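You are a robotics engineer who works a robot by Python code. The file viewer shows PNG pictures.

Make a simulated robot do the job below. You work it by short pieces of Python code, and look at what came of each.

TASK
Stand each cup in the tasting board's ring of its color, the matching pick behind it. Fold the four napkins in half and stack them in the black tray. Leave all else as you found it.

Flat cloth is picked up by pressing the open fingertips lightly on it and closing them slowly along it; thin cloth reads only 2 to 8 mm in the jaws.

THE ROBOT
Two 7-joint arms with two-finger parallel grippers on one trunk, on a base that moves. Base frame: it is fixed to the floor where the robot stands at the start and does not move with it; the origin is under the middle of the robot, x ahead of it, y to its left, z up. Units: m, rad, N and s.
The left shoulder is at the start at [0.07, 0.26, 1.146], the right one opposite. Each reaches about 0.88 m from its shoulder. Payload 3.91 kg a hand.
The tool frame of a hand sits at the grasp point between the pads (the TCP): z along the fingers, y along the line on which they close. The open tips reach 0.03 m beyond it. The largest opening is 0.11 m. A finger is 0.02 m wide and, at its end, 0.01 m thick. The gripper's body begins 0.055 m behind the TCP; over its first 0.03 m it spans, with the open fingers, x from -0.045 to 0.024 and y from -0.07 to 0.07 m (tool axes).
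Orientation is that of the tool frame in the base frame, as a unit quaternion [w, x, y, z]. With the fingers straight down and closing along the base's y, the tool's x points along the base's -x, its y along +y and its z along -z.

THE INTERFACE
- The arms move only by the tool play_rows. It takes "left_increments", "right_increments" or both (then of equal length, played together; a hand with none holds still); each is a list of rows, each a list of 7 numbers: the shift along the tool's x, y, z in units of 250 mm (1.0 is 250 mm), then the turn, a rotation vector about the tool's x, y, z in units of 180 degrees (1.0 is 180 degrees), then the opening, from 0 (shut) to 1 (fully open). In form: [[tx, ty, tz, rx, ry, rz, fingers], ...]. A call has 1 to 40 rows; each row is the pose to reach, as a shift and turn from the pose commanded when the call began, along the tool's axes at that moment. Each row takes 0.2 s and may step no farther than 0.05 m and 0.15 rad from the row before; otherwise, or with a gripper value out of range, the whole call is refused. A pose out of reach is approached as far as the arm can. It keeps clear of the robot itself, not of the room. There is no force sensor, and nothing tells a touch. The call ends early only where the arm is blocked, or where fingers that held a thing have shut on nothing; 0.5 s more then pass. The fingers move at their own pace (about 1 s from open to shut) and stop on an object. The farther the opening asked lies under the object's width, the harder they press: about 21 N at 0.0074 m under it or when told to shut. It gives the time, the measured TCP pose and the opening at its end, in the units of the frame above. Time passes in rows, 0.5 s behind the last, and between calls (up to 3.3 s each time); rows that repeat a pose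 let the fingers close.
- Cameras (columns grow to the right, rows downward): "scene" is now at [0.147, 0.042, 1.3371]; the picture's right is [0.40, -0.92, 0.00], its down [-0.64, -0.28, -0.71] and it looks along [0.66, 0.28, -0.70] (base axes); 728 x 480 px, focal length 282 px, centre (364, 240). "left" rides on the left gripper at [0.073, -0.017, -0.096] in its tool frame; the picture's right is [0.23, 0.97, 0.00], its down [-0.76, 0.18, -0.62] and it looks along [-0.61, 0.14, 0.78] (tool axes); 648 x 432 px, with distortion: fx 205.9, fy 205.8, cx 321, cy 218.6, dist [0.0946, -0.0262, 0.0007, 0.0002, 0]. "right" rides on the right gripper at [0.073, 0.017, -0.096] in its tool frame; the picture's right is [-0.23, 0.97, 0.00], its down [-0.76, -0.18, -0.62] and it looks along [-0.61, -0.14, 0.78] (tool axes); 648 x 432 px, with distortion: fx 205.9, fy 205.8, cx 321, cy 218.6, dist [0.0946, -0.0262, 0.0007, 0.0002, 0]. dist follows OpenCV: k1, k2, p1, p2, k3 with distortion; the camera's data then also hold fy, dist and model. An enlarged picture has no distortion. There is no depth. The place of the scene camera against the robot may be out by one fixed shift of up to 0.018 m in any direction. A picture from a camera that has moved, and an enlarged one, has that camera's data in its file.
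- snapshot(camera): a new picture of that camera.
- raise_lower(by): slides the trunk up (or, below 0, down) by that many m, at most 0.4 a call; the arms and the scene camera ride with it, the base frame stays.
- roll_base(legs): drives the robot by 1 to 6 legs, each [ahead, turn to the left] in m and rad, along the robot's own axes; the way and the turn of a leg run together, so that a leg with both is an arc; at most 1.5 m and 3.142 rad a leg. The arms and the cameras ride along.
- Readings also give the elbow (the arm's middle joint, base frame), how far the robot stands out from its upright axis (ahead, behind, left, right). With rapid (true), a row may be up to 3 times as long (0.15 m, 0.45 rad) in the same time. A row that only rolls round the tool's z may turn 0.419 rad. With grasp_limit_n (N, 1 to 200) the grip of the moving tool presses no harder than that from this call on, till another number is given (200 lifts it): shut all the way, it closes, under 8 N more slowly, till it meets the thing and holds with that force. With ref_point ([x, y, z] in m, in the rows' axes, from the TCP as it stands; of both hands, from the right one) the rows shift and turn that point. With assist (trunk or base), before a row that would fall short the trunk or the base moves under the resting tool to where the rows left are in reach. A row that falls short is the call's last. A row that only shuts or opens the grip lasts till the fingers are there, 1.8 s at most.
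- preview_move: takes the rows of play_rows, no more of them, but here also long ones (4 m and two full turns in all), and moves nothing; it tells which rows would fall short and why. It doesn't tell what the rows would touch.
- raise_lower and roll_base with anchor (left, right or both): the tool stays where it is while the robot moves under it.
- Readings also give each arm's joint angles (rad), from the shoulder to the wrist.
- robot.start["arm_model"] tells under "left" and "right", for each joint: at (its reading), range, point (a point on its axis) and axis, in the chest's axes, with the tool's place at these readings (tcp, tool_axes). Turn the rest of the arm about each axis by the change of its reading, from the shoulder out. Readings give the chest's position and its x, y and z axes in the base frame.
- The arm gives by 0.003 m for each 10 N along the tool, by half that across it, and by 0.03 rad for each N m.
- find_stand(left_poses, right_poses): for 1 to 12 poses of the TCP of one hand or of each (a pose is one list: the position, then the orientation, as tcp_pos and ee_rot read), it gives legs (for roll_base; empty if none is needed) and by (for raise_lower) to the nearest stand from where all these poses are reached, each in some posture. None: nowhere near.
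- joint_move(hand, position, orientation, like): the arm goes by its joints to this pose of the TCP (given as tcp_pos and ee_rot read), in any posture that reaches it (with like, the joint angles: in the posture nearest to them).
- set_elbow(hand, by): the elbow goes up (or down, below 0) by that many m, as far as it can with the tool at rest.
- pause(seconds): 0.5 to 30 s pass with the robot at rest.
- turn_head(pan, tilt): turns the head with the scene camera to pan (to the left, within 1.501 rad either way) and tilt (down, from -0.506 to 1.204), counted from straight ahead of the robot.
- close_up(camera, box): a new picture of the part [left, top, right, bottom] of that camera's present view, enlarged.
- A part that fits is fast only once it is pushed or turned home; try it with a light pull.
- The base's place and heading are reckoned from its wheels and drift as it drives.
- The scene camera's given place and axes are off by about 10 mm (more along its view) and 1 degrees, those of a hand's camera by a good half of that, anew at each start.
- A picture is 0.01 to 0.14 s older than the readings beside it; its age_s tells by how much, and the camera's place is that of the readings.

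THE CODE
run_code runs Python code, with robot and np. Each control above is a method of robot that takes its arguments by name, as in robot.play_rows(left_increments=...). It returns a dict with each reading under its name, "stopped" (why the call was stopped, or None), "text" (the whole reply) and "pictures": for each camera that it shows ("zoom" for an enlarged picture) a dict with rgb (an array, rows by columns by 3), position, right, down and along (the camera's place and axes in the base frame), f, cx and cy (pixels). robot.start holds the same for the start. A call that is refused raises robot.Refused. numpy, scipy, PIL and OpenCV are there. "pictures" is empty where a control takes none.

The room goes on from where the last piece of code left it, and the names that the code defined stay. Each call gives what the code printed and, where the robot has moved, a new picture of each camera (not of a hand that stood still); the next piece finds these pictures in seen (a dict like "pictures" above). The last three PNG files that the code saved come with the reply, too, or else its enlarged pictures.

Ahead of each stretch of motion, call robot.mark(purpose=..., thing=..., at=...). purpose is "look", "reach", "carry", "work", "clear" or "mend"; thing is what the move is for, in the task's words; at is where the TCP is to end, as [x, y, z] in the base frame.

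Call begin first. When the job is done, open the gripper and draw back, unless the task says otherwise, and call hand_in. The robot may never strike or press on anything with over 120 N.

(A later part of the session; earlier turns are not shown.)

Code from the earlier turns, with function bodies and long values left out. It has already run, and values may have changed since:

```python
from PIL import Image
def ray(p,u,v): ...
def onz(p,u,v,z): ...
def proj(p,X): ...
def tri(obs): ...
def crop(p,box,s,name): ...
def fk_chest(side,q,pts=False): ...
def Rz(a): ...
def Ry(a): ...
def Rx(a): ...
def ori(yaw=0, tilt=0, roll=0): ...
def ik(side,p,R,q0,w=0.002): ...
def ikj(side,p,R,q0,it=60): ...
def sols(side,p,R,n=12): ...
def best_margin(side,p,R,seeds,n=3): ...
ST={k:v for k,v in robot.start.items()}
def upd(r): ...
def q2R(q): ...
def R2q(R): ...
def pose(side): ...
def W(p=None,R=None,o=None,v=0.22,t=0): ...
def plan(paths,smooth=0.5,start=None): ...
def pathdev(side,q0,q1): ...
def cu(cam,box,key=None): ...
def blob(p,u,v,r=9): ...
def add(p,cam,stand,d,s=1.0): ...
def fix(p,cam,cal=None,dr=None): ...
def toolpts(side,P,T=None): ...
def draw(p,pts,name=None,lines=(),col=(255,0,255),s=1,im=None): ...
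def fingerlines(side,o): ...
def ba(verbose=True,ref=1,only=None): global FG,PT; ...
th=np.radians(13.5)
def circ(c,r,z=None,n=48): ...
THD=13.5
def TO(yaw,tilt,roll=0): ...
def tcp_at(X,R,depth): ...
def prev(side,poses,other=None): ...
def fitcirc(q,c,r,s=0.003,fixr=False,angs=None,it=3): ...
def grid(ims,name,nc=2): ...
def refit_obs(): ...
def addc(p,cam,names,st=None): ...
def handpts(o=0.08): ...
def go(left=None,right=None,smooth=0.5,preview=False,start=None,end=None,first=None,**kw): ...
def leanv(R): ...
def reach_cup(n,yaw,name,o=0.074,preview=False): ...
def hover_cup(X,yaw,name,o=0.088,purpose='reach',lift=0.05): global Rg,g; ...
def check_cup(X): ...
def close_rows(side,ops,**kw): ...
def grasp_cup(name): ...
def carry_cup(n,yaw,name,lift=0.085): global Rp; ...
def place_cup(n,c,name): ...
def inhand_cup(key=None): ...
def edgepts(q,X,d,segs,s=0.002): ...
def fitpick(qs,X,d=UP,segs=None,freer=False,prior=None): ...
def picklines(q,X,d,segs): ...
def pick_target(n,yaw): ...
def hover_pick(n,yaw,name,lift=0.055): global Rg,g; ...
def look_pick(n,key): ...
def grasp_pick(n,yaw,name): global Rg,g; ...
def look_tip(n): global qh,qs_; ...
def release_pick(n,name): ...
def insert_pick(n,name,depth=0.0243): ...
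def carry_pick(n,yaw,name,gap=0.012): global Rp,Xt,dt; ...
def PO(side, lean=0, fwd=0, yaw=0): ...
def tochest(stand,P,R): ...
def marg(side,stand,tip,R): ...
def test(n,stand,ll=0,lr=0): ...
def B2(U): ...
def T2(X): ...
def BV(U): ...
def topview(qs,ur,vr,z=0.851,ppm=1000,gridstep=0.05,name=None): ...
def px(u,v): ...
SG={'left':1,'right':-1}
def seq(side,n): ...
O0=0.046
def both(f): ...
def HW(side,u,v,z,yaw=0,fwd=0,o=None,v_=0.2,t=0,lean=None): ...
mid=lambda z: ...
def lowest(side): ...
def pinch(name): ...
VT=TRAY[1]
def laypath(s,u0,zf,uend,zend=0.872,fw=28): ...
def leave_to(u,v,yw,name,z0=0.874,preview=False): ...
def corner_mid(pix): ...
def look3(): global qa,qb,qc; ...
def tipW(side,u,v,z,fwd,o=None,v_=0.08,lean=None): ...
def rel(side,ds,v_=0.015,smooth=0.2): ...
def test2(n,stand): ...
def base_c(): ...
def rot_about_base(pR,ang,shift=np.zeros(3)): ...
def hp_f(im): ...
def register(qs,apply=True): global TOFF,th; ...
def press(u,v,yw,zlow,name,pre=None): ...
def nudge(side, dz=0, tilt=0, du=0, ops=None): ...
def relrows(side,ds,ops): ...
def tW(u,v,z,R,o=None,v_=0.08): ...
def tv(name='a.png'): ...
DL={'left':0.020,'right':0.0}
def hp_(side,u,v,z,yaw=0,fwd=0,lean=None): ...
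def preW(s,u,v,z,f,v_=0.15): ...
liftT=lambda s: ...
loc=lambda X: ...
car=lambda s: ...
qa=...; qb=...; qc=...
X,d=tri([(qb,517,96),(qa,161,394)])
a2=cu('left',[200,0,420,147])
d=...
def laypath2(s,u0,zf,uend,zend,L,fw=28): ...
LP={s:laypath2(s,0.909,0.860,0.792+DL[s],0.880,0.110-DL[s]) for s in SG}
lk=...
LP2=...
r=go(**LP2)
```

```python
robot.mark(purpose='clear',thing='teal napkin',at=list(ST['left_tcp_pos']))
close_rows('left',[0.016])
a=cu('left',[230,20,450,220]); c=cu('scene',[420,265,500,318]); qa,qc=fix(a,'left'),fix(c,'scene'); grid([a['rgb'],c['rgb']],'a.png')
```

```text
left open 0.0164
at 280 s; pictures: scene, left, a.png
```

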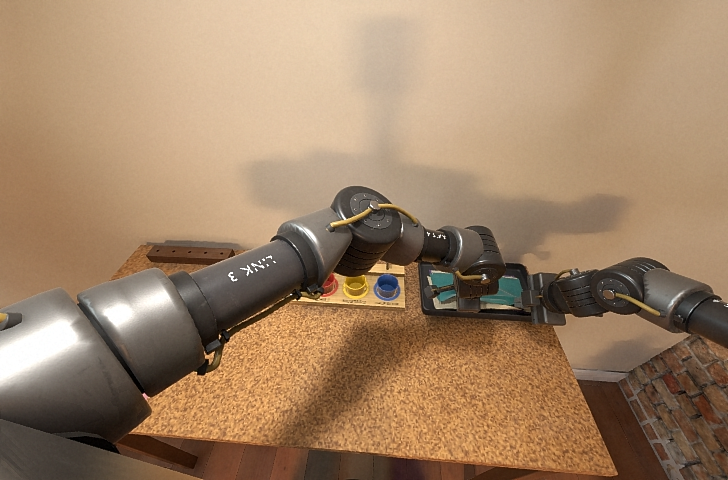

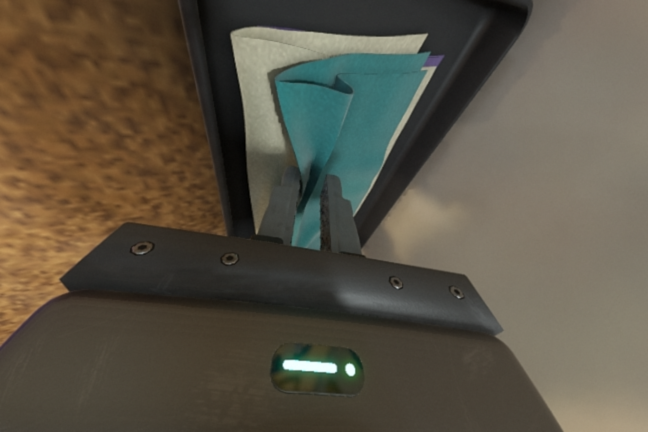

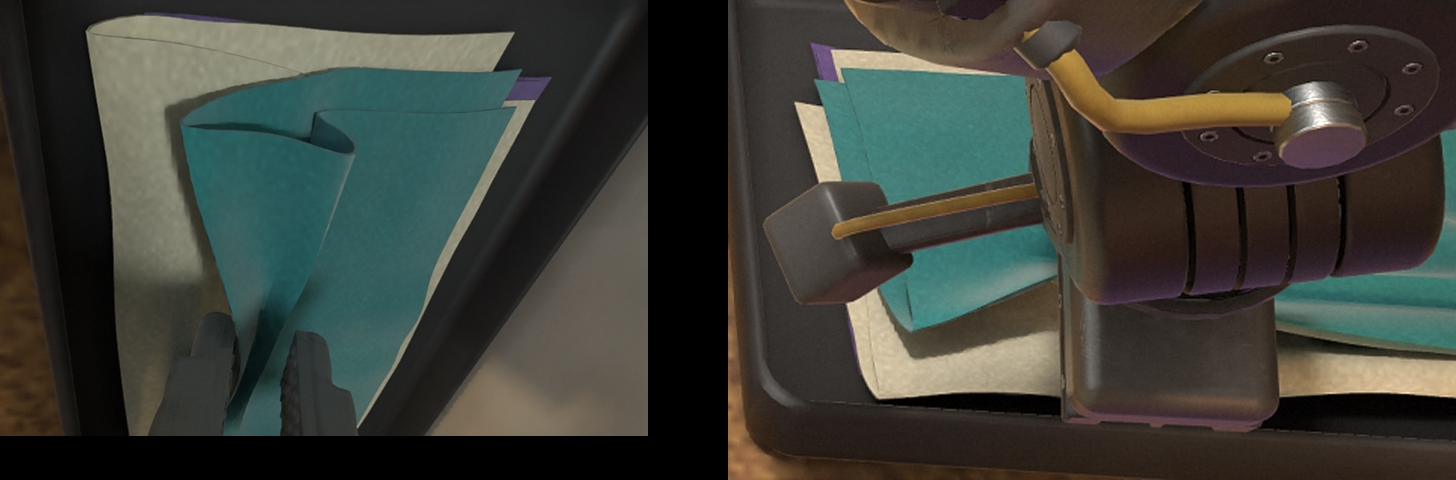

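```python
X,d=tri([(qa,184,126),(qc,911-728,329)]); print('fold end',T2(X).round(4),np.round(d,4))
a=cu('left',[200,10,480,260]); q1=fix(a,'left'); c=cu('scene',[420,255,550,341]); q2=fix(c,'scene'); b=cu('right',[190,70,420,260]); q3=fix(b,'right')
t=[topview([q],(0.74,0.93),(-0.39,-0.08),z=0.866,ppm=2300,gridstep=0.02)[0] for q in (q1,q2,q3)]
a3=cu('left',[270,130,360,250])
grid(t+[a3['rgb']],'a.png')
```

```text
fold end [ 0.7835 -0.1279  0.8698] [0.001 0.001]
at 280 s; pictures: a.png
```

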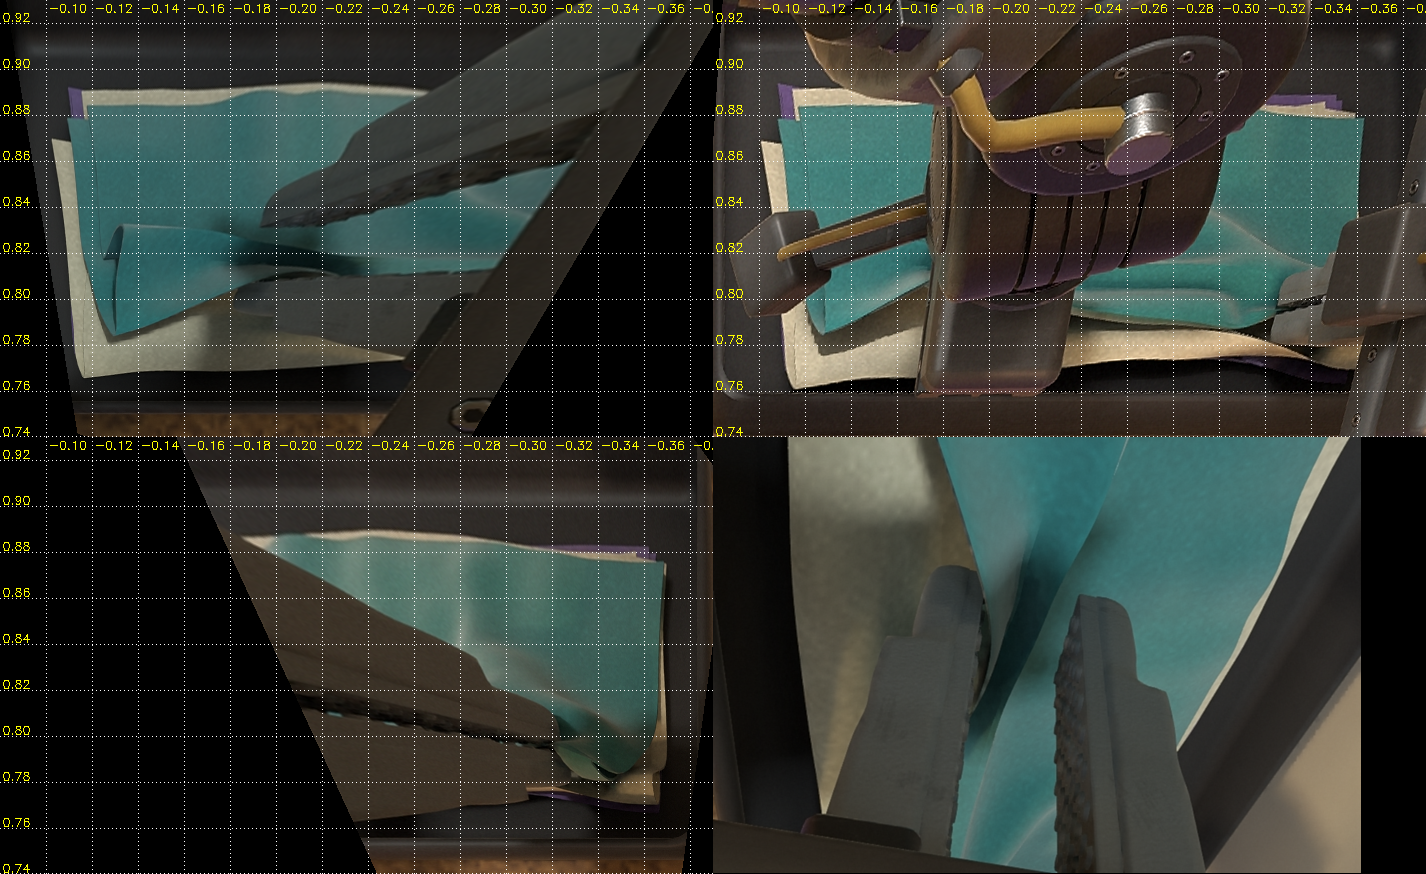

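```python
Rs=PO('left',6,8,0)
def lowoff(R,o): return -min((R@[x,y,0])[2] for x in(-.01,.01) for y in(-o/2-.01,o/2+.01))
print(lowoff(Rs,0.004))
zs=0.8655+lowoff(Rs,0.004)
w=[tipW('left',0.806,-0.185,0.897,26,v_=0.05),tW(0.835,-0.165,0.902,PO('left',8,16,0),o=0.004,v_=0.08),tW(0.857,-0.150,0.893,Rs,o=0.004,v_=0.08),tW(0.857,-0.150,zs+0.006,Rs,v_=0.04)]
r=go(left=w+[tW(0.857,-0.150,zs,Rs),tW(0.80,-0.155,zs,Rs)],preview=True)
if 'every row is in reach' in r['text']:
    robot.mark(purpose='mend',thing='teal napkin',at=w[-1]['p'].tolist())
    r=go(left=w,smooth=0.6); lk()
```

```text
0.002705189206006619
15 rows: left hand would fall short: row 8, 9, 10, 11 (row 8: joint 3 at its end (1 is at the shoulder); short by 0.011 m and 0.035 rad; another posture of the arm reaches the last pose; with assist the robot looks for a place from which the rows are in reach)
at 280 s; pictures: scene
```

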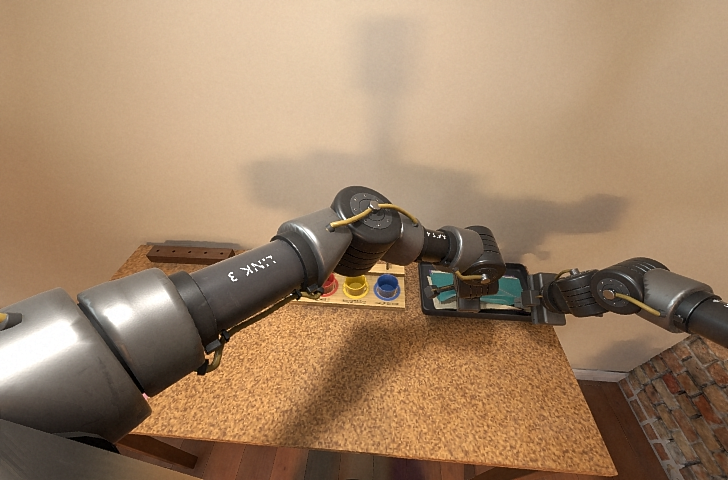

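```python
for ln,fw_ in ((10,12),(10,15),(12,12),(8,16)):
    Rs=PO('left',ln,fw_,0); zs=0.8655+lowoff(Rs,0.004)
    w=[tipW('left',0.806,-0.185,0.897,26,v_=0.05),tW(0.835,-0.165,0.902,PO('left',10,20,0),o=0.004,v_=0.08),tW(0.855,-0.150,0.893,Rs,o=0.004,v_=0.08),tW(0.855,-0.150,zs+0.006,Rs,v_=0.04)]
    print(ln,fw_,round(zs,4),end=' '); r=go(left=w+[tW(0.855,-0.150,zs,Rs),tW(0.80,-0.155,zs,Rs)],preview=True)
```

```text
10 12 0.8697 15 rows: every row is in reach
10 15 0.8703 15 rows: every row is in reach
12 12 0.87 15 rows: every row is in reach
8 16 0.8701 14 rows: every row is in reach
at 280 s; pictures: scene
```

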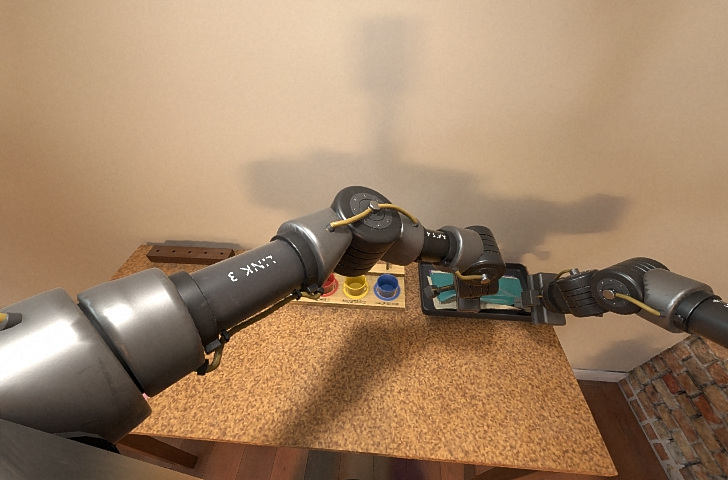

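```python
Rs=PO('left',10,12,0); zs=0.8655+lowoff(Rs,0.004)
w=[tipW('left',0.804,-0.185,0.898,26,v_=0.05),tW(0.835,-0.165,0.902,PO('left',10,19,0),o=0.004,v_=0.08),tW(0.855,-0.150,0.893,Rs,o=0.004,v_=0.08),tW(0.855,-0.150,zs+0.005,Rs,v_=0.04)]
robot.mark(purpose='mend',thing='teal napkin',at=w[-1]['p'].tolist())
r=go(left=w,smooth=0.6)
a=cu('left',[150,40,450,270]); c=cu('scene',[420,255,550,341]); qa,qc=fix(a,'left'),fix(c,'scene'); grid([a['rgb'],c['rgb']],'a.png'); print(lowest('left'))
```

```text
left tcp(uv) [ 0.8491 -0.1442  0.904 ] open 0.0047 q [1.351, -0.29, -2.283, 0.34, -0.848, 0.372, 1.271]
[0.8729, 0.8739]
at 283 s; pictures: scene, left, a.png
```

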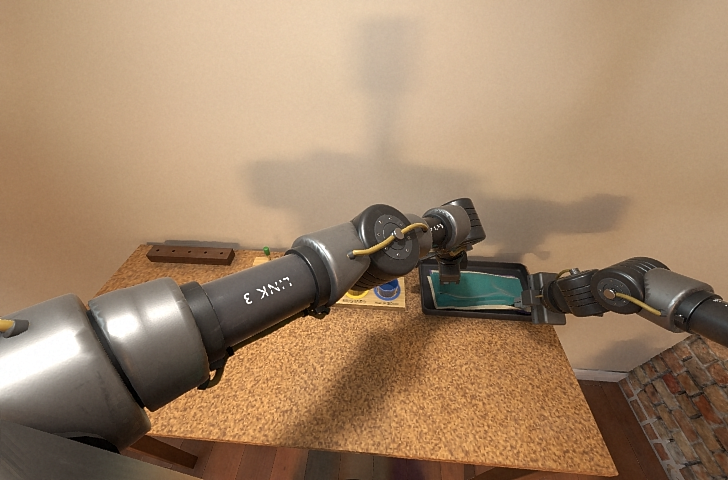

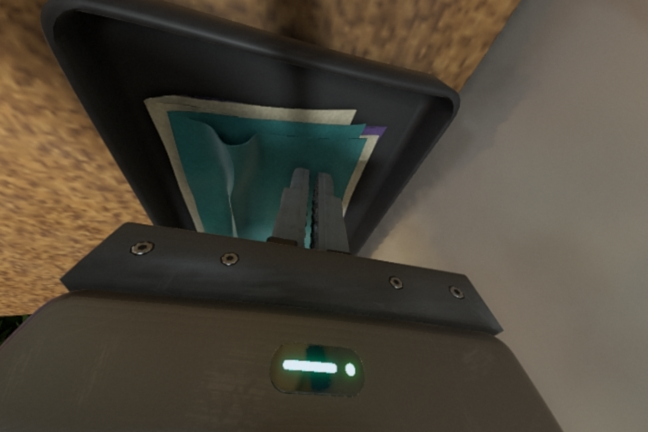

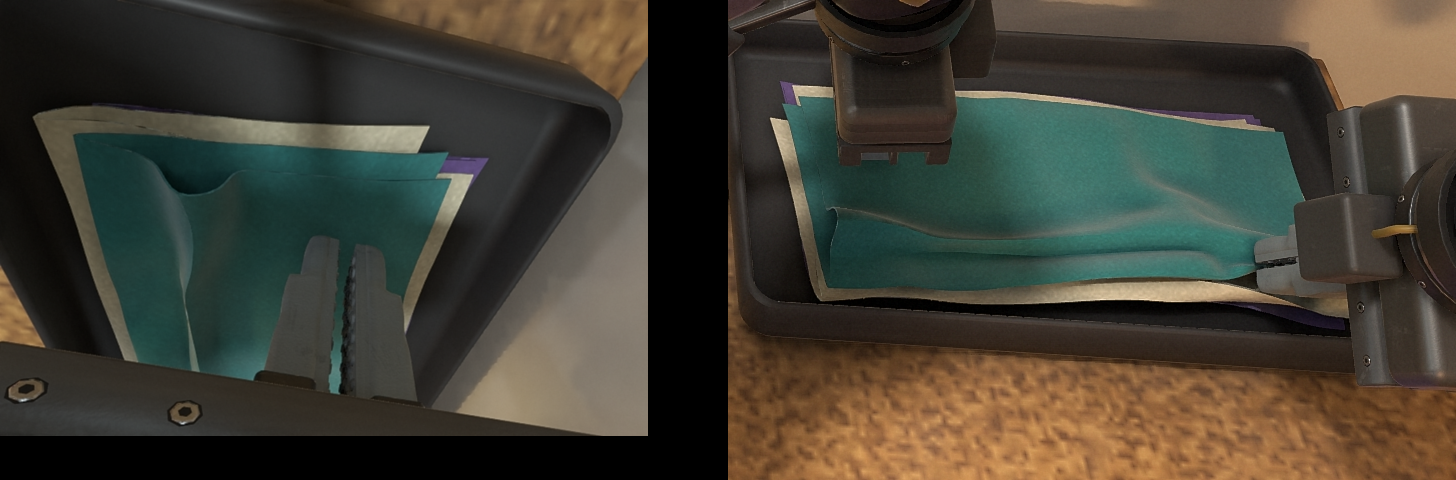

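```python
zs2=zs+0.0005
w=[tW(0.845,-0.151,zs2,Rs,v_=0.04),tW(0.792,-0.156,zs2,Rs,v_=0.05),tW(0.783,-0.157,zs2+0.006,Rs,v_=0.04),tW(0.780,-0.157,0.915,Rs,v_=0.08)]
robot.mark(purpose='work',thing='teal napkin',at=w[1]['p'].tolist())
r=go(left=w,smooth=0.4)
a=cu('left',[190,40,500,270]); c=cu('scene',[420,255,550,341]); qa,qc=fix(a,'left'),fix(c,'scene'); grid([a['rgb'],c['rgb']],'a.png')
```

```text
left tcp(uv) [ 0.7735 -0.1525  0.9433] open 0.0047 q [1.478, -0.087, -1.951, 1.023, -1.007, -0.084, 1.482]
at 285 s; pictures: scene, left, a.png
```

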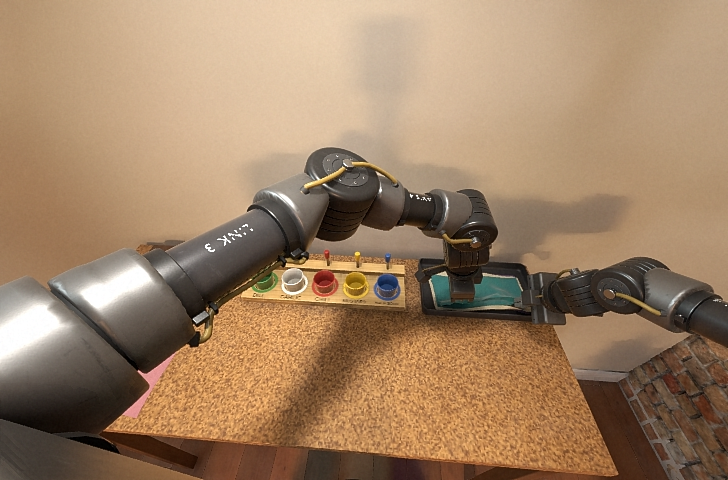

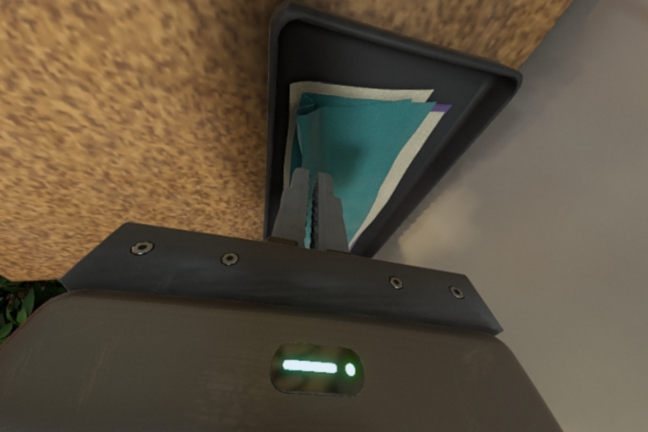

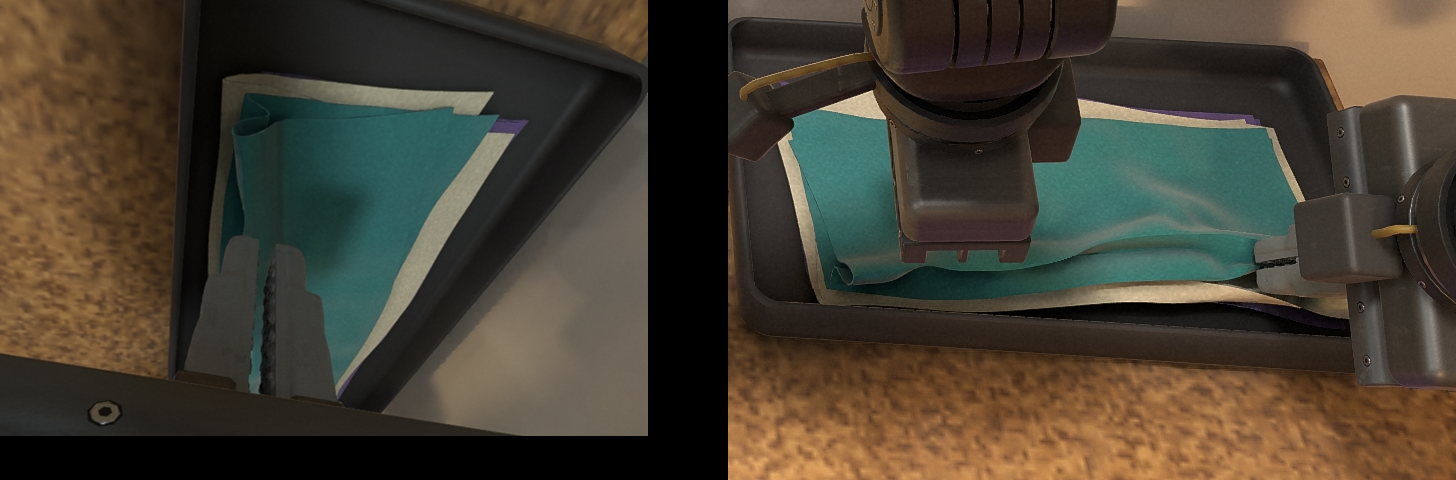

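```python
print(T2(base_c()),ST['robot x, y, heading'],ST['stands out'])
HOFF={'left':0.09,'right':-0.09}; DL={'left':0.0,'right':0.0}
TURN=1.135; DRV=0.17
hd=ST['robot x, y, heading'][2]+TURN; shift=np.array([np.cos(hd),np.sin(hd),0])*DRV
print('final',T2(base_c()+shift),np.degrees(hd)-THD)
def preP(s,z,o=O0,v_=0.2):
    p,R=rot_about_base(hp_(s,0.600,0.641,z,0,0),-TURN,shift); return W(p,R,o,v_)
for s in SG: print(s,T2(preP(s,0.97)['p']))
wl=[tW(0.780,-0.157,0.917,Rs,v_=0.04),tW(0.778,-0.14,0.965,Rs,v_=0.12),preP('left',0.975)]
wr=[tipW('right',0.774,-0.324,0.900,28,v_=0.04),tipW('right',0.745,-0.315,0.945,24,v_=0.12),preP('right',0.975)]
go(left=wl,right=wr,smooth=0.6,preview=True);
```

```text
[0.1863 0.0727 0.    ] [0.166, 0.1154, -0.119] [0.72, 0.28, 0.32, 0.46]
final [0.3065 0.1929 0.    ] 44.98517824351593
left [0.8027 0.036  0.9995]
right [ 0.6325 -0.0433  0.9999]
17 rows: every row is in reach
at 285 s; pictures: scene
```

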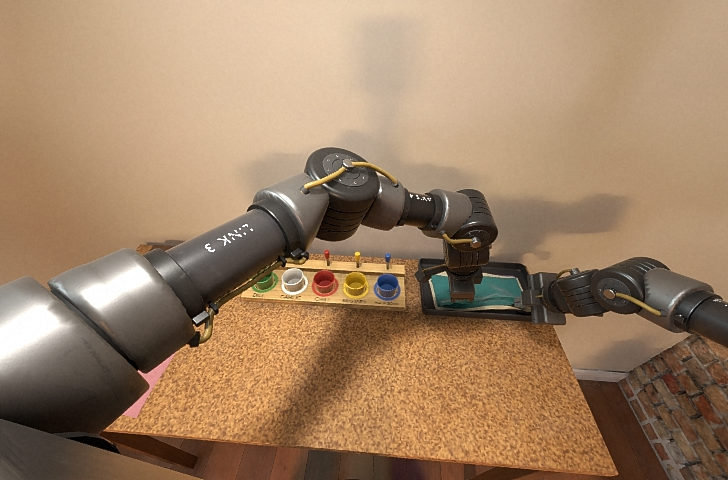

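```python
robot.mark(purpose='clear',thing='teal napkin',at=wr[1]['p'].tolist())
close_rows('right',[0.014])
robot.mark(purpose='reach',thing='pink napkin',at=hp_('left',0.600,0.641,0.853,0,0)[0].tolist())
r=go(left=wl,right=wr,smooth=0.6)
c=cu('scene',[410,245,560,344]); qc=fix(c,'scene'); Image.fromarray(c['rgb']).save('a.png')
```

```text
right open 0.0138
left tcp(uv) [0.8022 0.0365 1.0058] open 0.0455 q [1.735, 0.267, -2.197, 1.304, -0.986, 0.464, 0.304]
right tcp(uv) [ 0.6311 -0.0437  1.0047] open 0.0455 q [1.625, -0.084, -1.864, 1.646, -1.218, -0.045, 2.51]
at 290 s; pictures: scene, right, left, a.png
```

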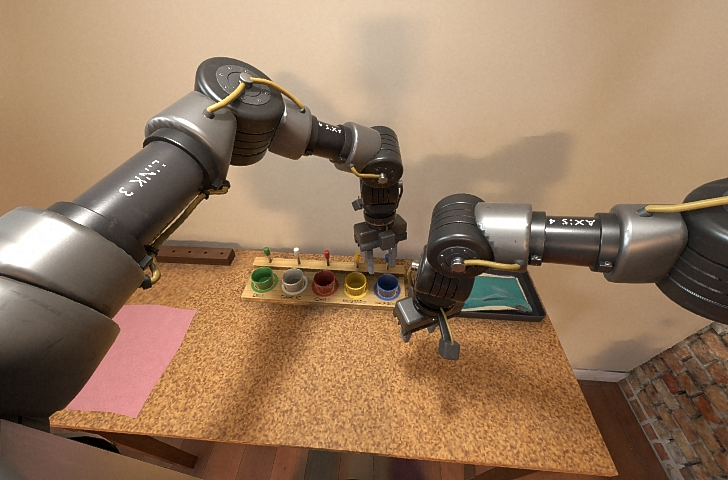

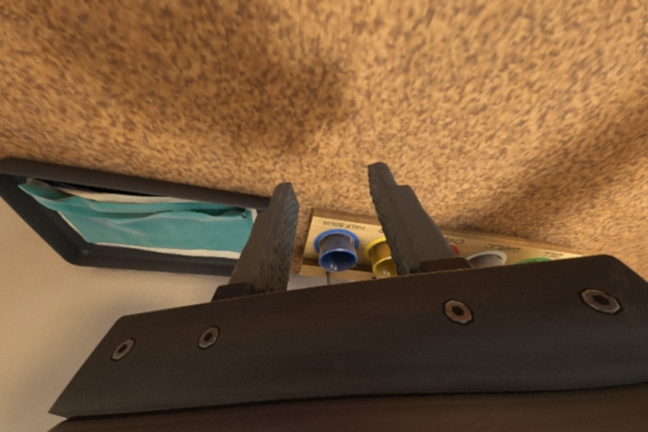

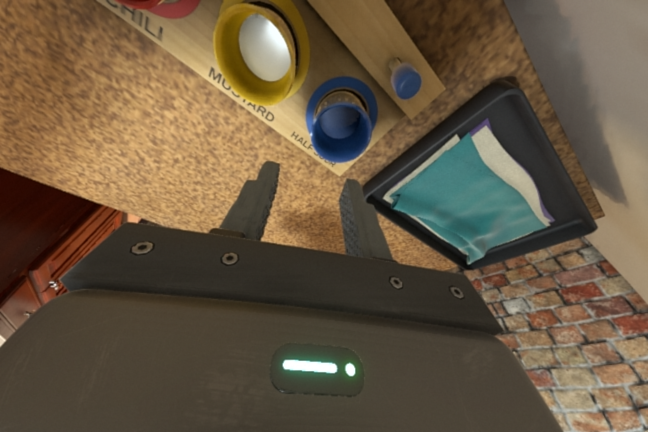

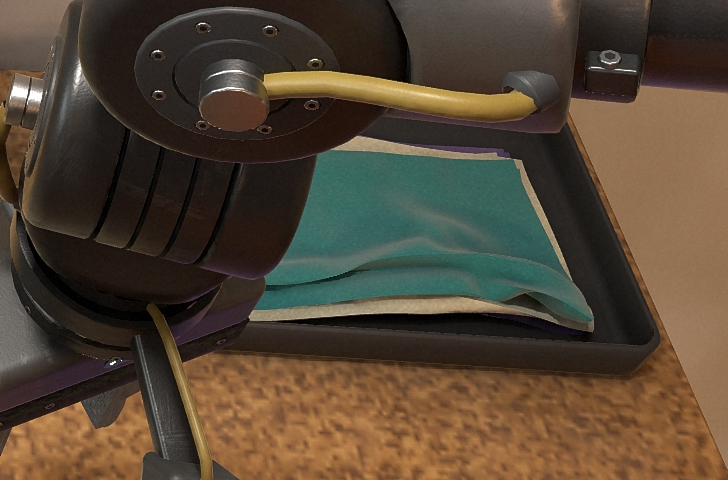

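```python
a=cu('left',[360,80,610,280]); b=cu('right',[0,150,290,290]); qa,qb=fix(a,'left'),fix(b,'right')
t=[topview([q],(0.74,0.93),(-0.40,-0.08),z=0.863,ppm=2200,gridstep=0.02)[0] for q in (qa,qc)]
grid([a['rgb'],b['rgb']]+t,'a.png'); print(ST['chest position'])
```

```text
[0.1648, 0.1151, 1.3277]
at 290 s; pictures: a.png
```

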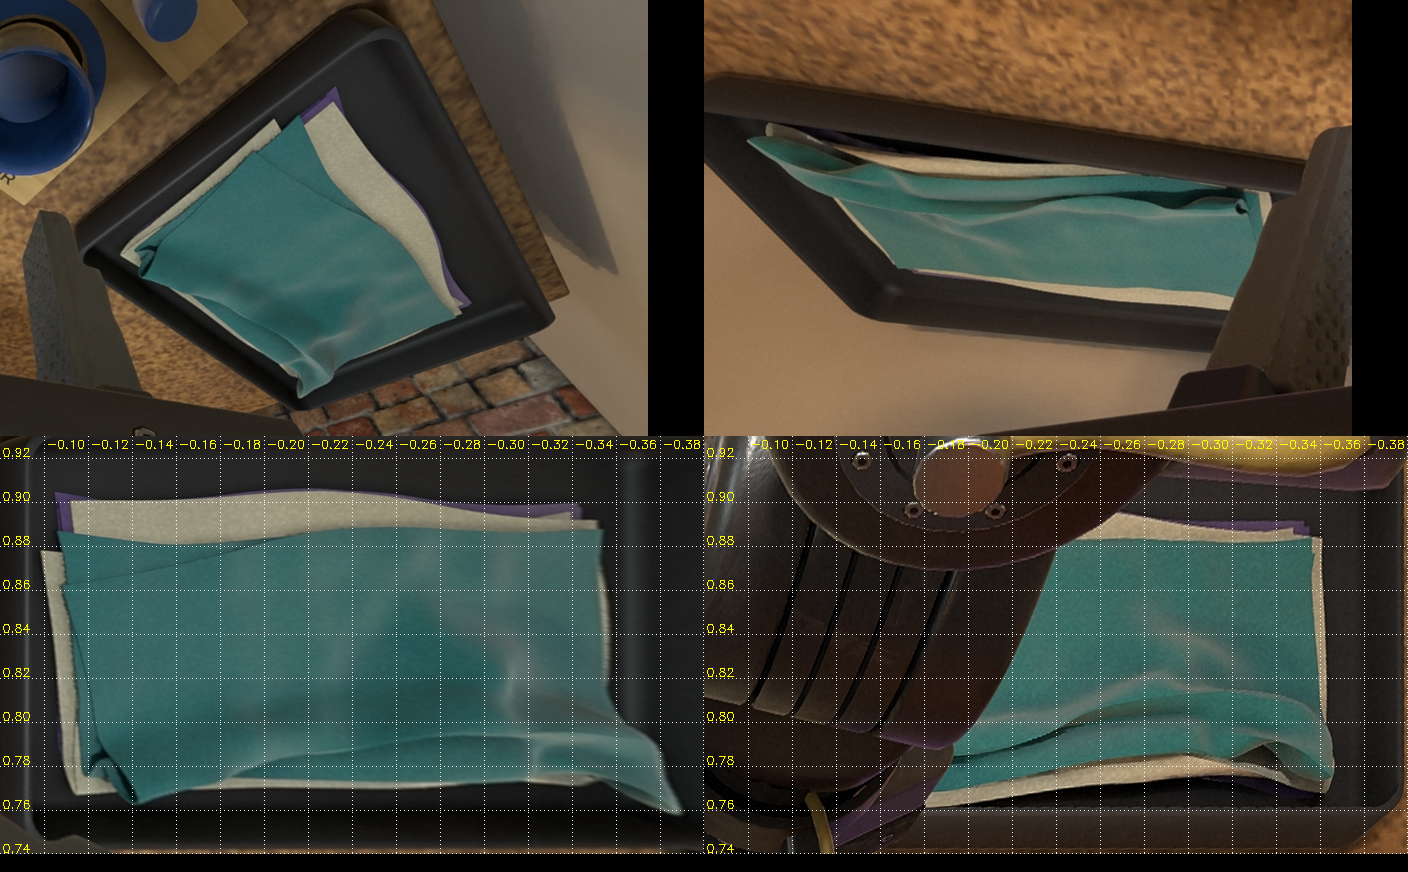

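```python
c0=base_c()
for s in SG:
    e_=np.array(ST[s+'_elbow']); print(s,'elbow now',T2(e_).round(3),'after',T2(Rz(TURN)@(e_-c0)+c0+shift).round(3),'radius',np.linalg.norm((e_-c0)[:2]).round(3))
eR=T2(Rz(TURN)@(np.array(ST['right_elbow'])-c0)+c0+shift)
if eR[0]<0.85:
    robot.mark(purpose='reach',thing='pink napkin',at=hp_('left',0.600,0.641,0.853,0,0)[0].tolist())
    r=upd(robot.roll_base(legs=[[0,TURN],[DRV,0]])); print(ST['robot x, y, heading'],ST['chest position'],T2(base_c()))
    for s in SG: P,R=pose(s); print(s,'tips',T2(P+R[:,2]*0.03),ST[s+'_opening'])
    ql,qr=fix(cu('left',[80,0,560,320]),'left'),fix(cu('right',[90,0,570,320]),'right')
    try: register([ql,qr],apply=False)
    except Exception as e: print(e)
    try: register([fix(robot.snapshot(camera='scene')['pictures']['scene'],'scene')],apply=False)
    except Exception as e: print(e)
```

```text
left elbow now [0.714 0.239 1.37 ] after [0.378 0.741 1.37 ] radius 0.553
right elbow now [ 0.537 -0.266  1.339] after [0.761 0.367 1.339] radius 0.487
[0.2457, 0.2611, 1.054] [0.2463, 0.259, 1.3277] [0.2987 0.194  0.    ]
left tips [0.5729 0.7417 0.9767] 0.0455
right tips [0.5792 0.5611 0.9757] 0.0455
register: n 35 inliers 21 shift mm [-9.   5.8] at [0.63 0.65] turn deg 0.6 span v 0.48000000000000076 0.7950000000000012
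register: n 28 inliers 28 shift mm [ 0.6 12.2] at [0.62 0.55] turn deg 0.89 span v 0.3050000000000006 0.795
at 295 s; pictures: scene, right, left, 479_zoom.png, 480_zoom.png
```

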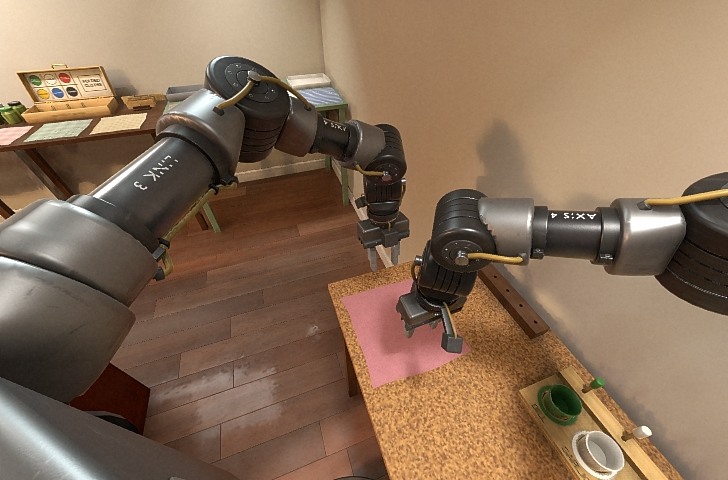

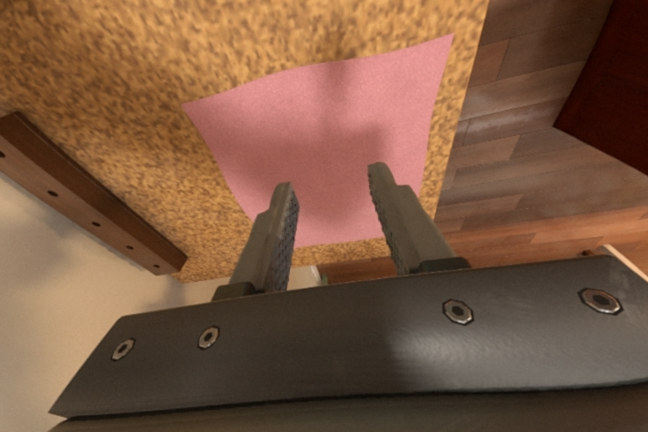

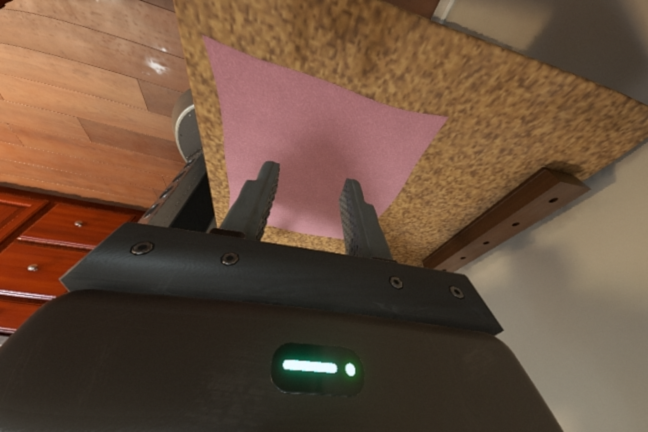

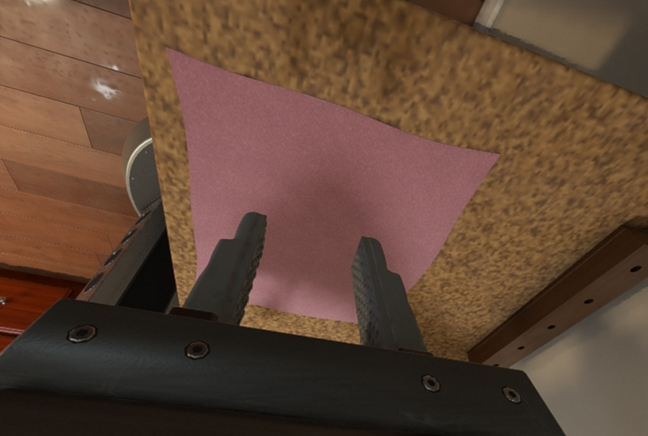

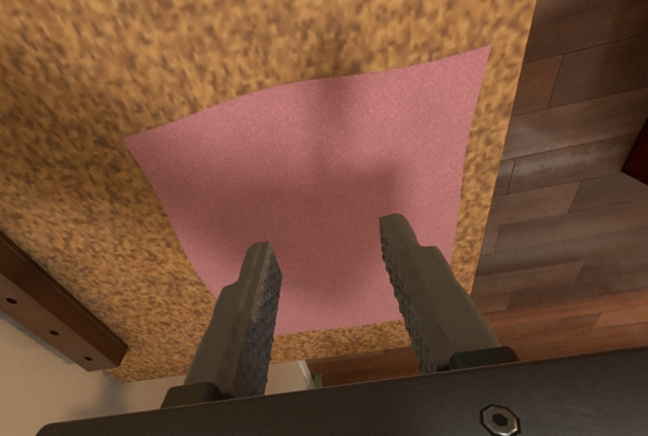

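```python
register([ql,qr],apply=True); register([ql],apply=False); register([qr],apply=False)
u,v,yw=corner_mid([(203,37),(447,117),(454,34),(182,104)])
t=[topview([q],(0.45,0.76),(0.49,0.79),z=0.8505,ppm=2200,gridstep=0.02)[0] for q in (ql,qr)]
grid(t,'a.png')
for s in SG: P,R=pose(s); print(s,'tips',T2(P+R[:,2]*0.03))
```

```text
register: n 35 inliers 21 shift mm [-9.   5.8] at [0.63 0.65] turn deg 0.6 span v 0.48000000000000076 0.7950000000000012
register: n 18 inliers 18 shift mm [0.6 0.9] at [0.63 0.67] turn deg 0.2 span v 0.499 0.7950000000000012
register: n 17 inliers 17 shift mm [-0.8 -1.2] at [0.64 0.62] turn deg 0.27 span v 0.48000000000000076 0.795
[array([0.4718, 0.7645]), array([0.7225, 0.7656]), array([0.4724, 0.5169]), array([0.7225, 0.5166])] centre [0.5973 0.6409] yaw 0.08
left tips [0.5829 0.7365 0.9767]
right tips [0.5872 0.5558 0.9757]
at 295 s; pictures: a.png
```

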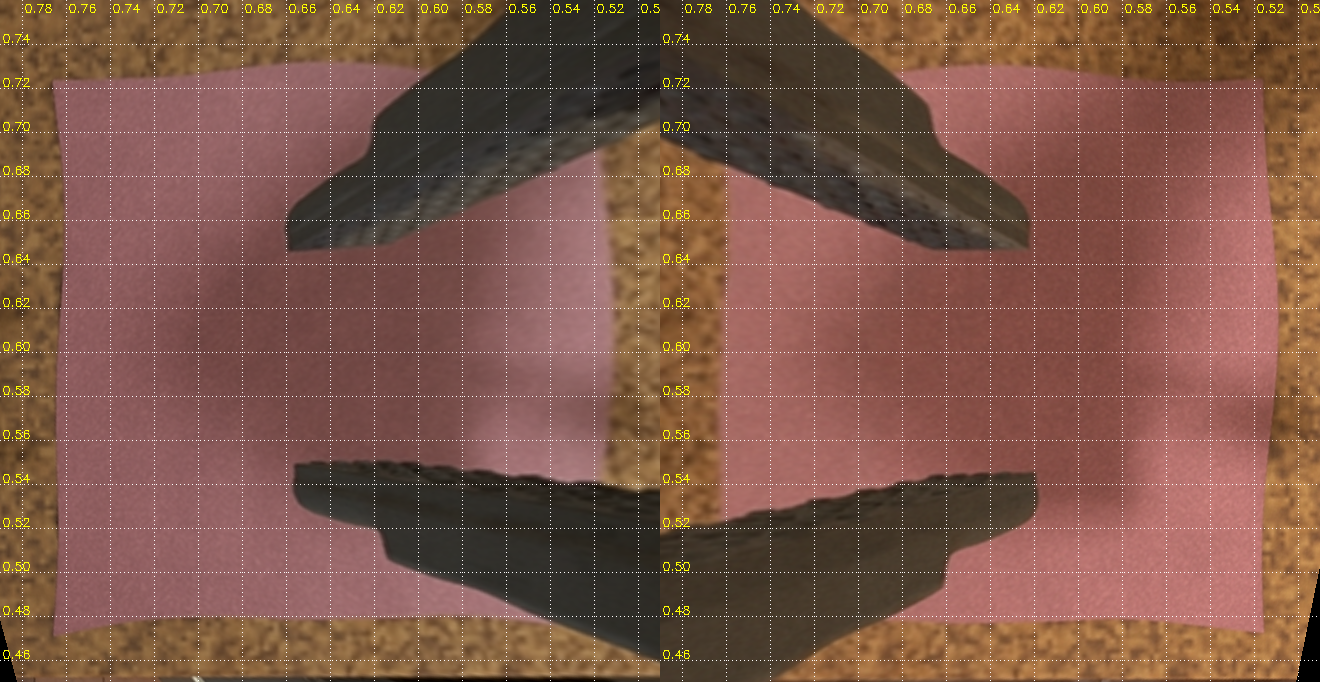

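```python
up,vp,ywp=0.6008,0.641,-0.9
r=go(**both(lambda s:[HW(s,up,vp,0.885,ywp),HW(s,up,vp,0.850,ywp),HW(s,up,vp,1.02,ywp,5)]),preview=True)
if 'every row is in reach' in r['text']:
    robot.mark(purpose='reach',thing='pink napkin',at=hp_('left',up,vp,0.851,ywp)[0].tolist())
    go(**both(lambda s:[HW(s,up,vp,0.91,ywp,v_=0.14),HW(s,up,vp,0.875,ywp,v_=0.07)]))
    def tv2(name='a.png'):
        global ql,qr
        ql,qr=fix(cu('left',[60,0,600,330]),'left'),fix(cu('right',[50,0,590,330]),'right')
        t=[topview([ql],(0.45,0.76),(0.62,0.80),z=0.8505,ppm=2400,gridstep=0.02)[0],topview([qr],(0.45,0.76),(0.48,0.66),z=0.8505,ppm=2400,gridstep=0.02)[0]]
        grid(t,name)
    tv2()
    for s in SG: P,R=pose(s); print(s,'tips',T2(P+R[:,2]*0.03),lowest(s))
```

```text
10 rows: every row is in reach
left tcp(uv) [0.6031 0.7374 0.9032] open 0.0455 q [1.51, 0.145, -2.224, 1.016, -0.93, 0.449, 0.166]
right tcp(uv) [0.6    0.5495 0.9038] open 0.0455 q [1.433, -0.087, -1.976, 1.487, -1.11, -0.169, 2.403]
left tips [0.603  0.7322 0.8737] [0.872, 0.8719]
right tips [0.6    0.5521 0.8739] [0.8731, 0.873]
at 297 s; pictures: scene, right, left, a.png
```

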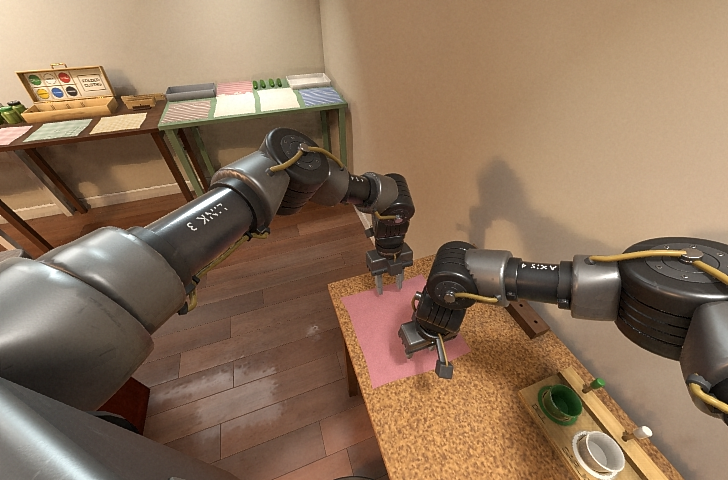

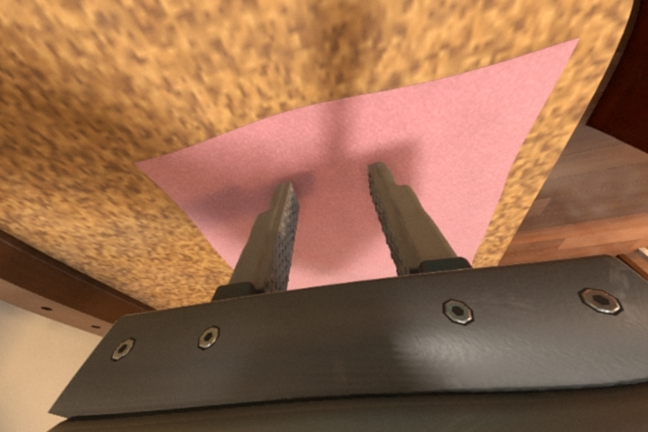

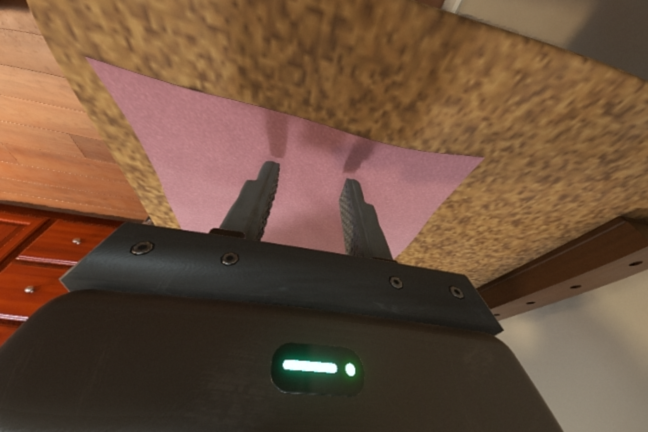

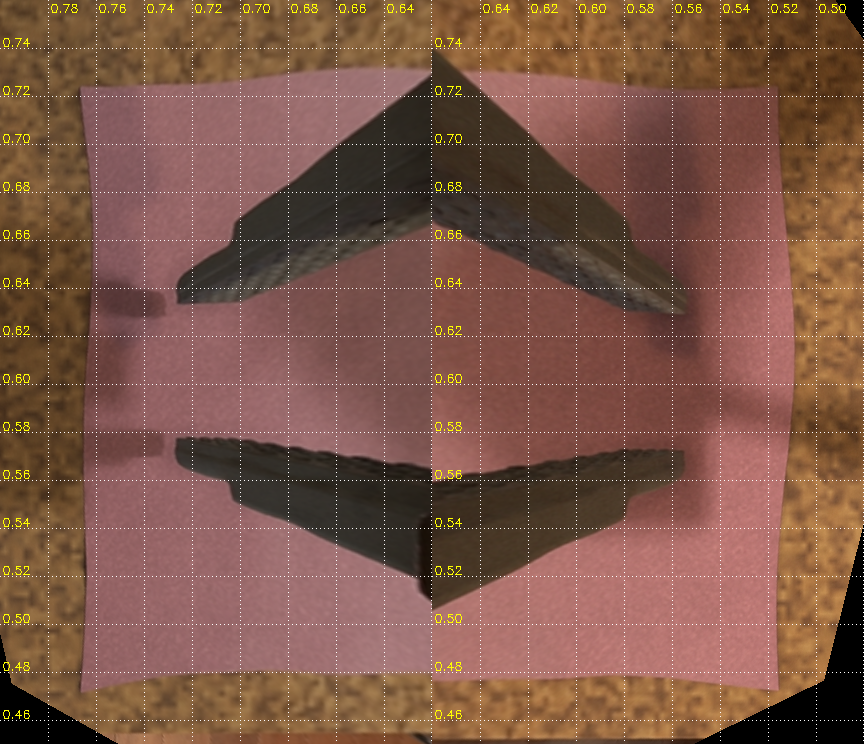

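```python
def edges():
    out={}
    for s,vv in (('left',0.732),('right',0.552)):
        q=fix(cu(s,[60,0,600,330] if s=='left' else [50,0,590,330]),s)
        im=topview([q],(0.45,0.76),(vv-0.003,vv+0.003),z=0.8505,ppm=4000,gridstep=0)[1].astype(float).mean(1)
        m=im[:,2]/(im[:,1]+1)>0.85; m&=im.sum(1)>30; us=0.76-np.arange(len(m))/4000
        far=us[np.argmax(np.convolve(m,np.ones(12),'same')>6)]; near=us[len(m)-1-np.argmax(np.convolve(m,np.ones(12),'same')[::-1]>6)]
        P,R=pose(s); c=T2(P+R[:,2]*0.03)[0]
        print(s,'near',round(near,4),'far',round(far,4),'width',round(far-near,4),'mid-hand mm',round(((near+far)/2-c)*1000,1),'open',ST[s+'_opening'],lowest(s))
r=press(up,vp,ywp,0.8486,'pink napkin'); edges()
robot.mark(purpose='work',thing='pink napkin',at=list(ST['left_tcp_pos']))
close_rows(['left','right'],[0.042,0.038,0.034],grasp_limit_n=200); edges(); tv2()
```

```text
left tcp(uv) [0.6022 0.7358 0.8823] open 0.0455 q [1.466, 0.126, -2.241, 0.962, -0.906, 0.45, 0.143]
right tcp(uv) [0.5996 0.5481 0.8816] open 0.0455 q [1.401, -0.099, -2.019, 1.445, -1.061, -0.178, 2.377]
left err [-0.1 -0.4  2.4] [ 0.001 -0.    -0.004] tips z [0.851, 0.851]
right err [ 0.3 -0.3  2.2] [-0.     0.    -0.001] tips z [0.8508, 0.8508]
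left near 0.4785 far 0.7248 width 0.2462 mid-hand mm -0.4 open 0.0455 [0.851, 0.851]
right near 0.477 far 0.722 width 0.245 mid-hand mm -0.1 open 0.0455 [0.8508, 0.8508]
left open 0.0338
right open 0.0335
left near 0.483 far 0.7193 width 0.2363 mid-hand mm -1.0 open 0.0338 [0.8509, 0.8509]
right near 0.4802 far 0.717 width 0.2367 mid-hand mm -0.2 open 0.0335 [0.8508, 0.8508]
at 300 s; pictures: scene, right, left, a.png
```

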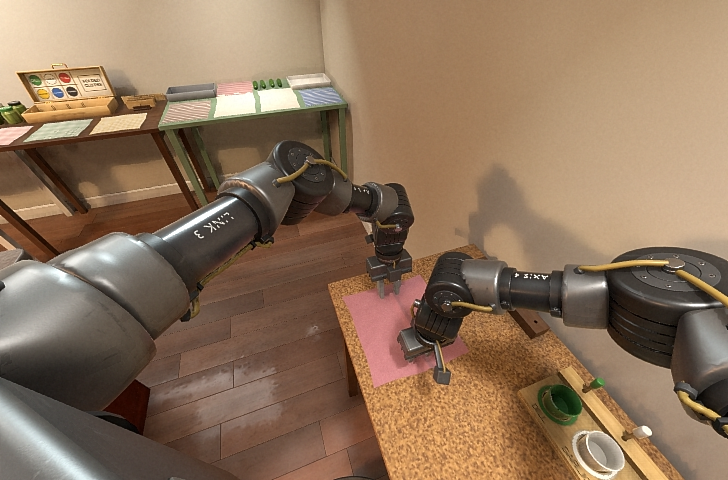

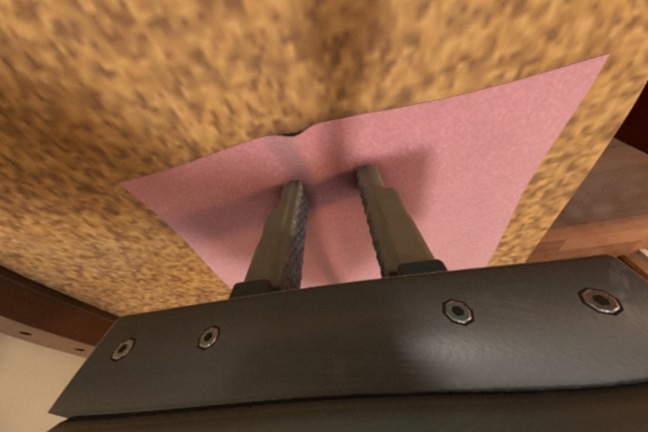

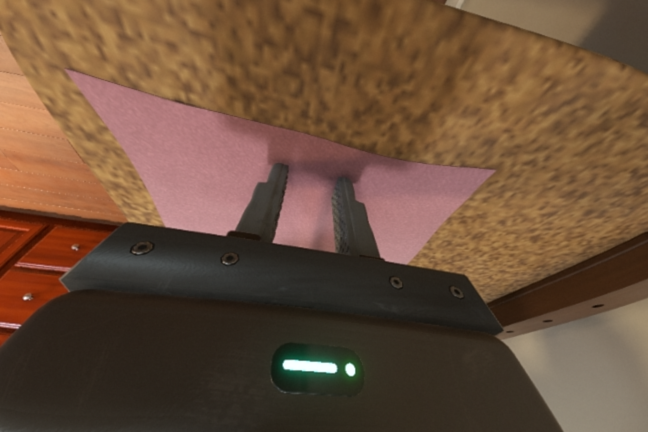

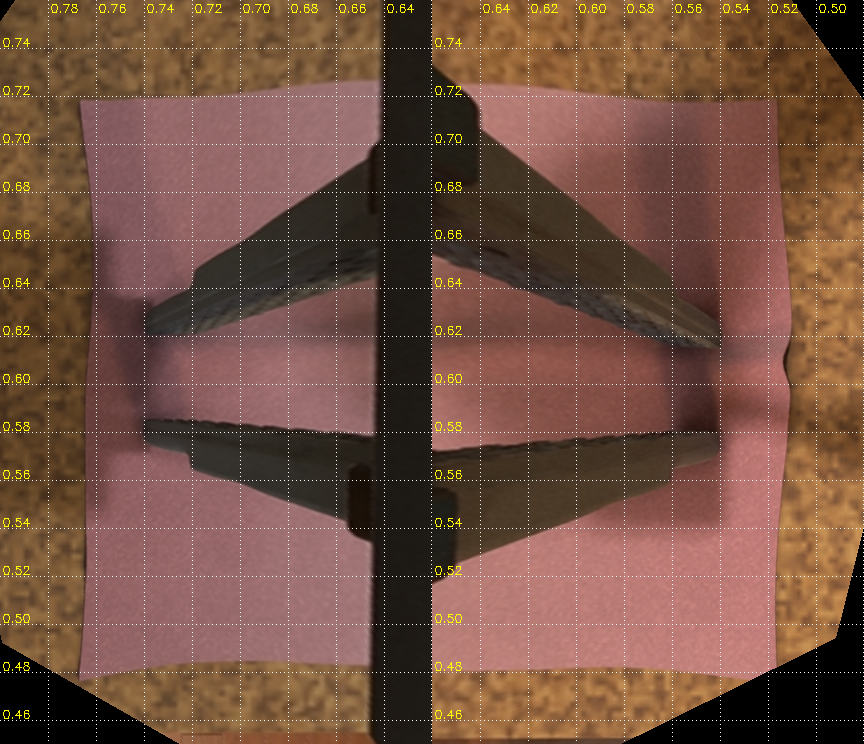

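```python
close_rows(['left','right'],[0.030,0.026,0.022],grasp_limit_n=200); edges(); tv2()
```

```text
left open 0.0213
right open 0.0216
left near 0.483 far 0.7153 width 0.2323 mid-hand mm -3.7 open 0.0213 [0.851, 0.8511]
right near 0.4815 far 0.7108 width 0.2292 mid-hand mm -3.1 open 0.0216 [0.8508, 0.8509]
at 302 s; pictures: scene, right, left, a.png
```

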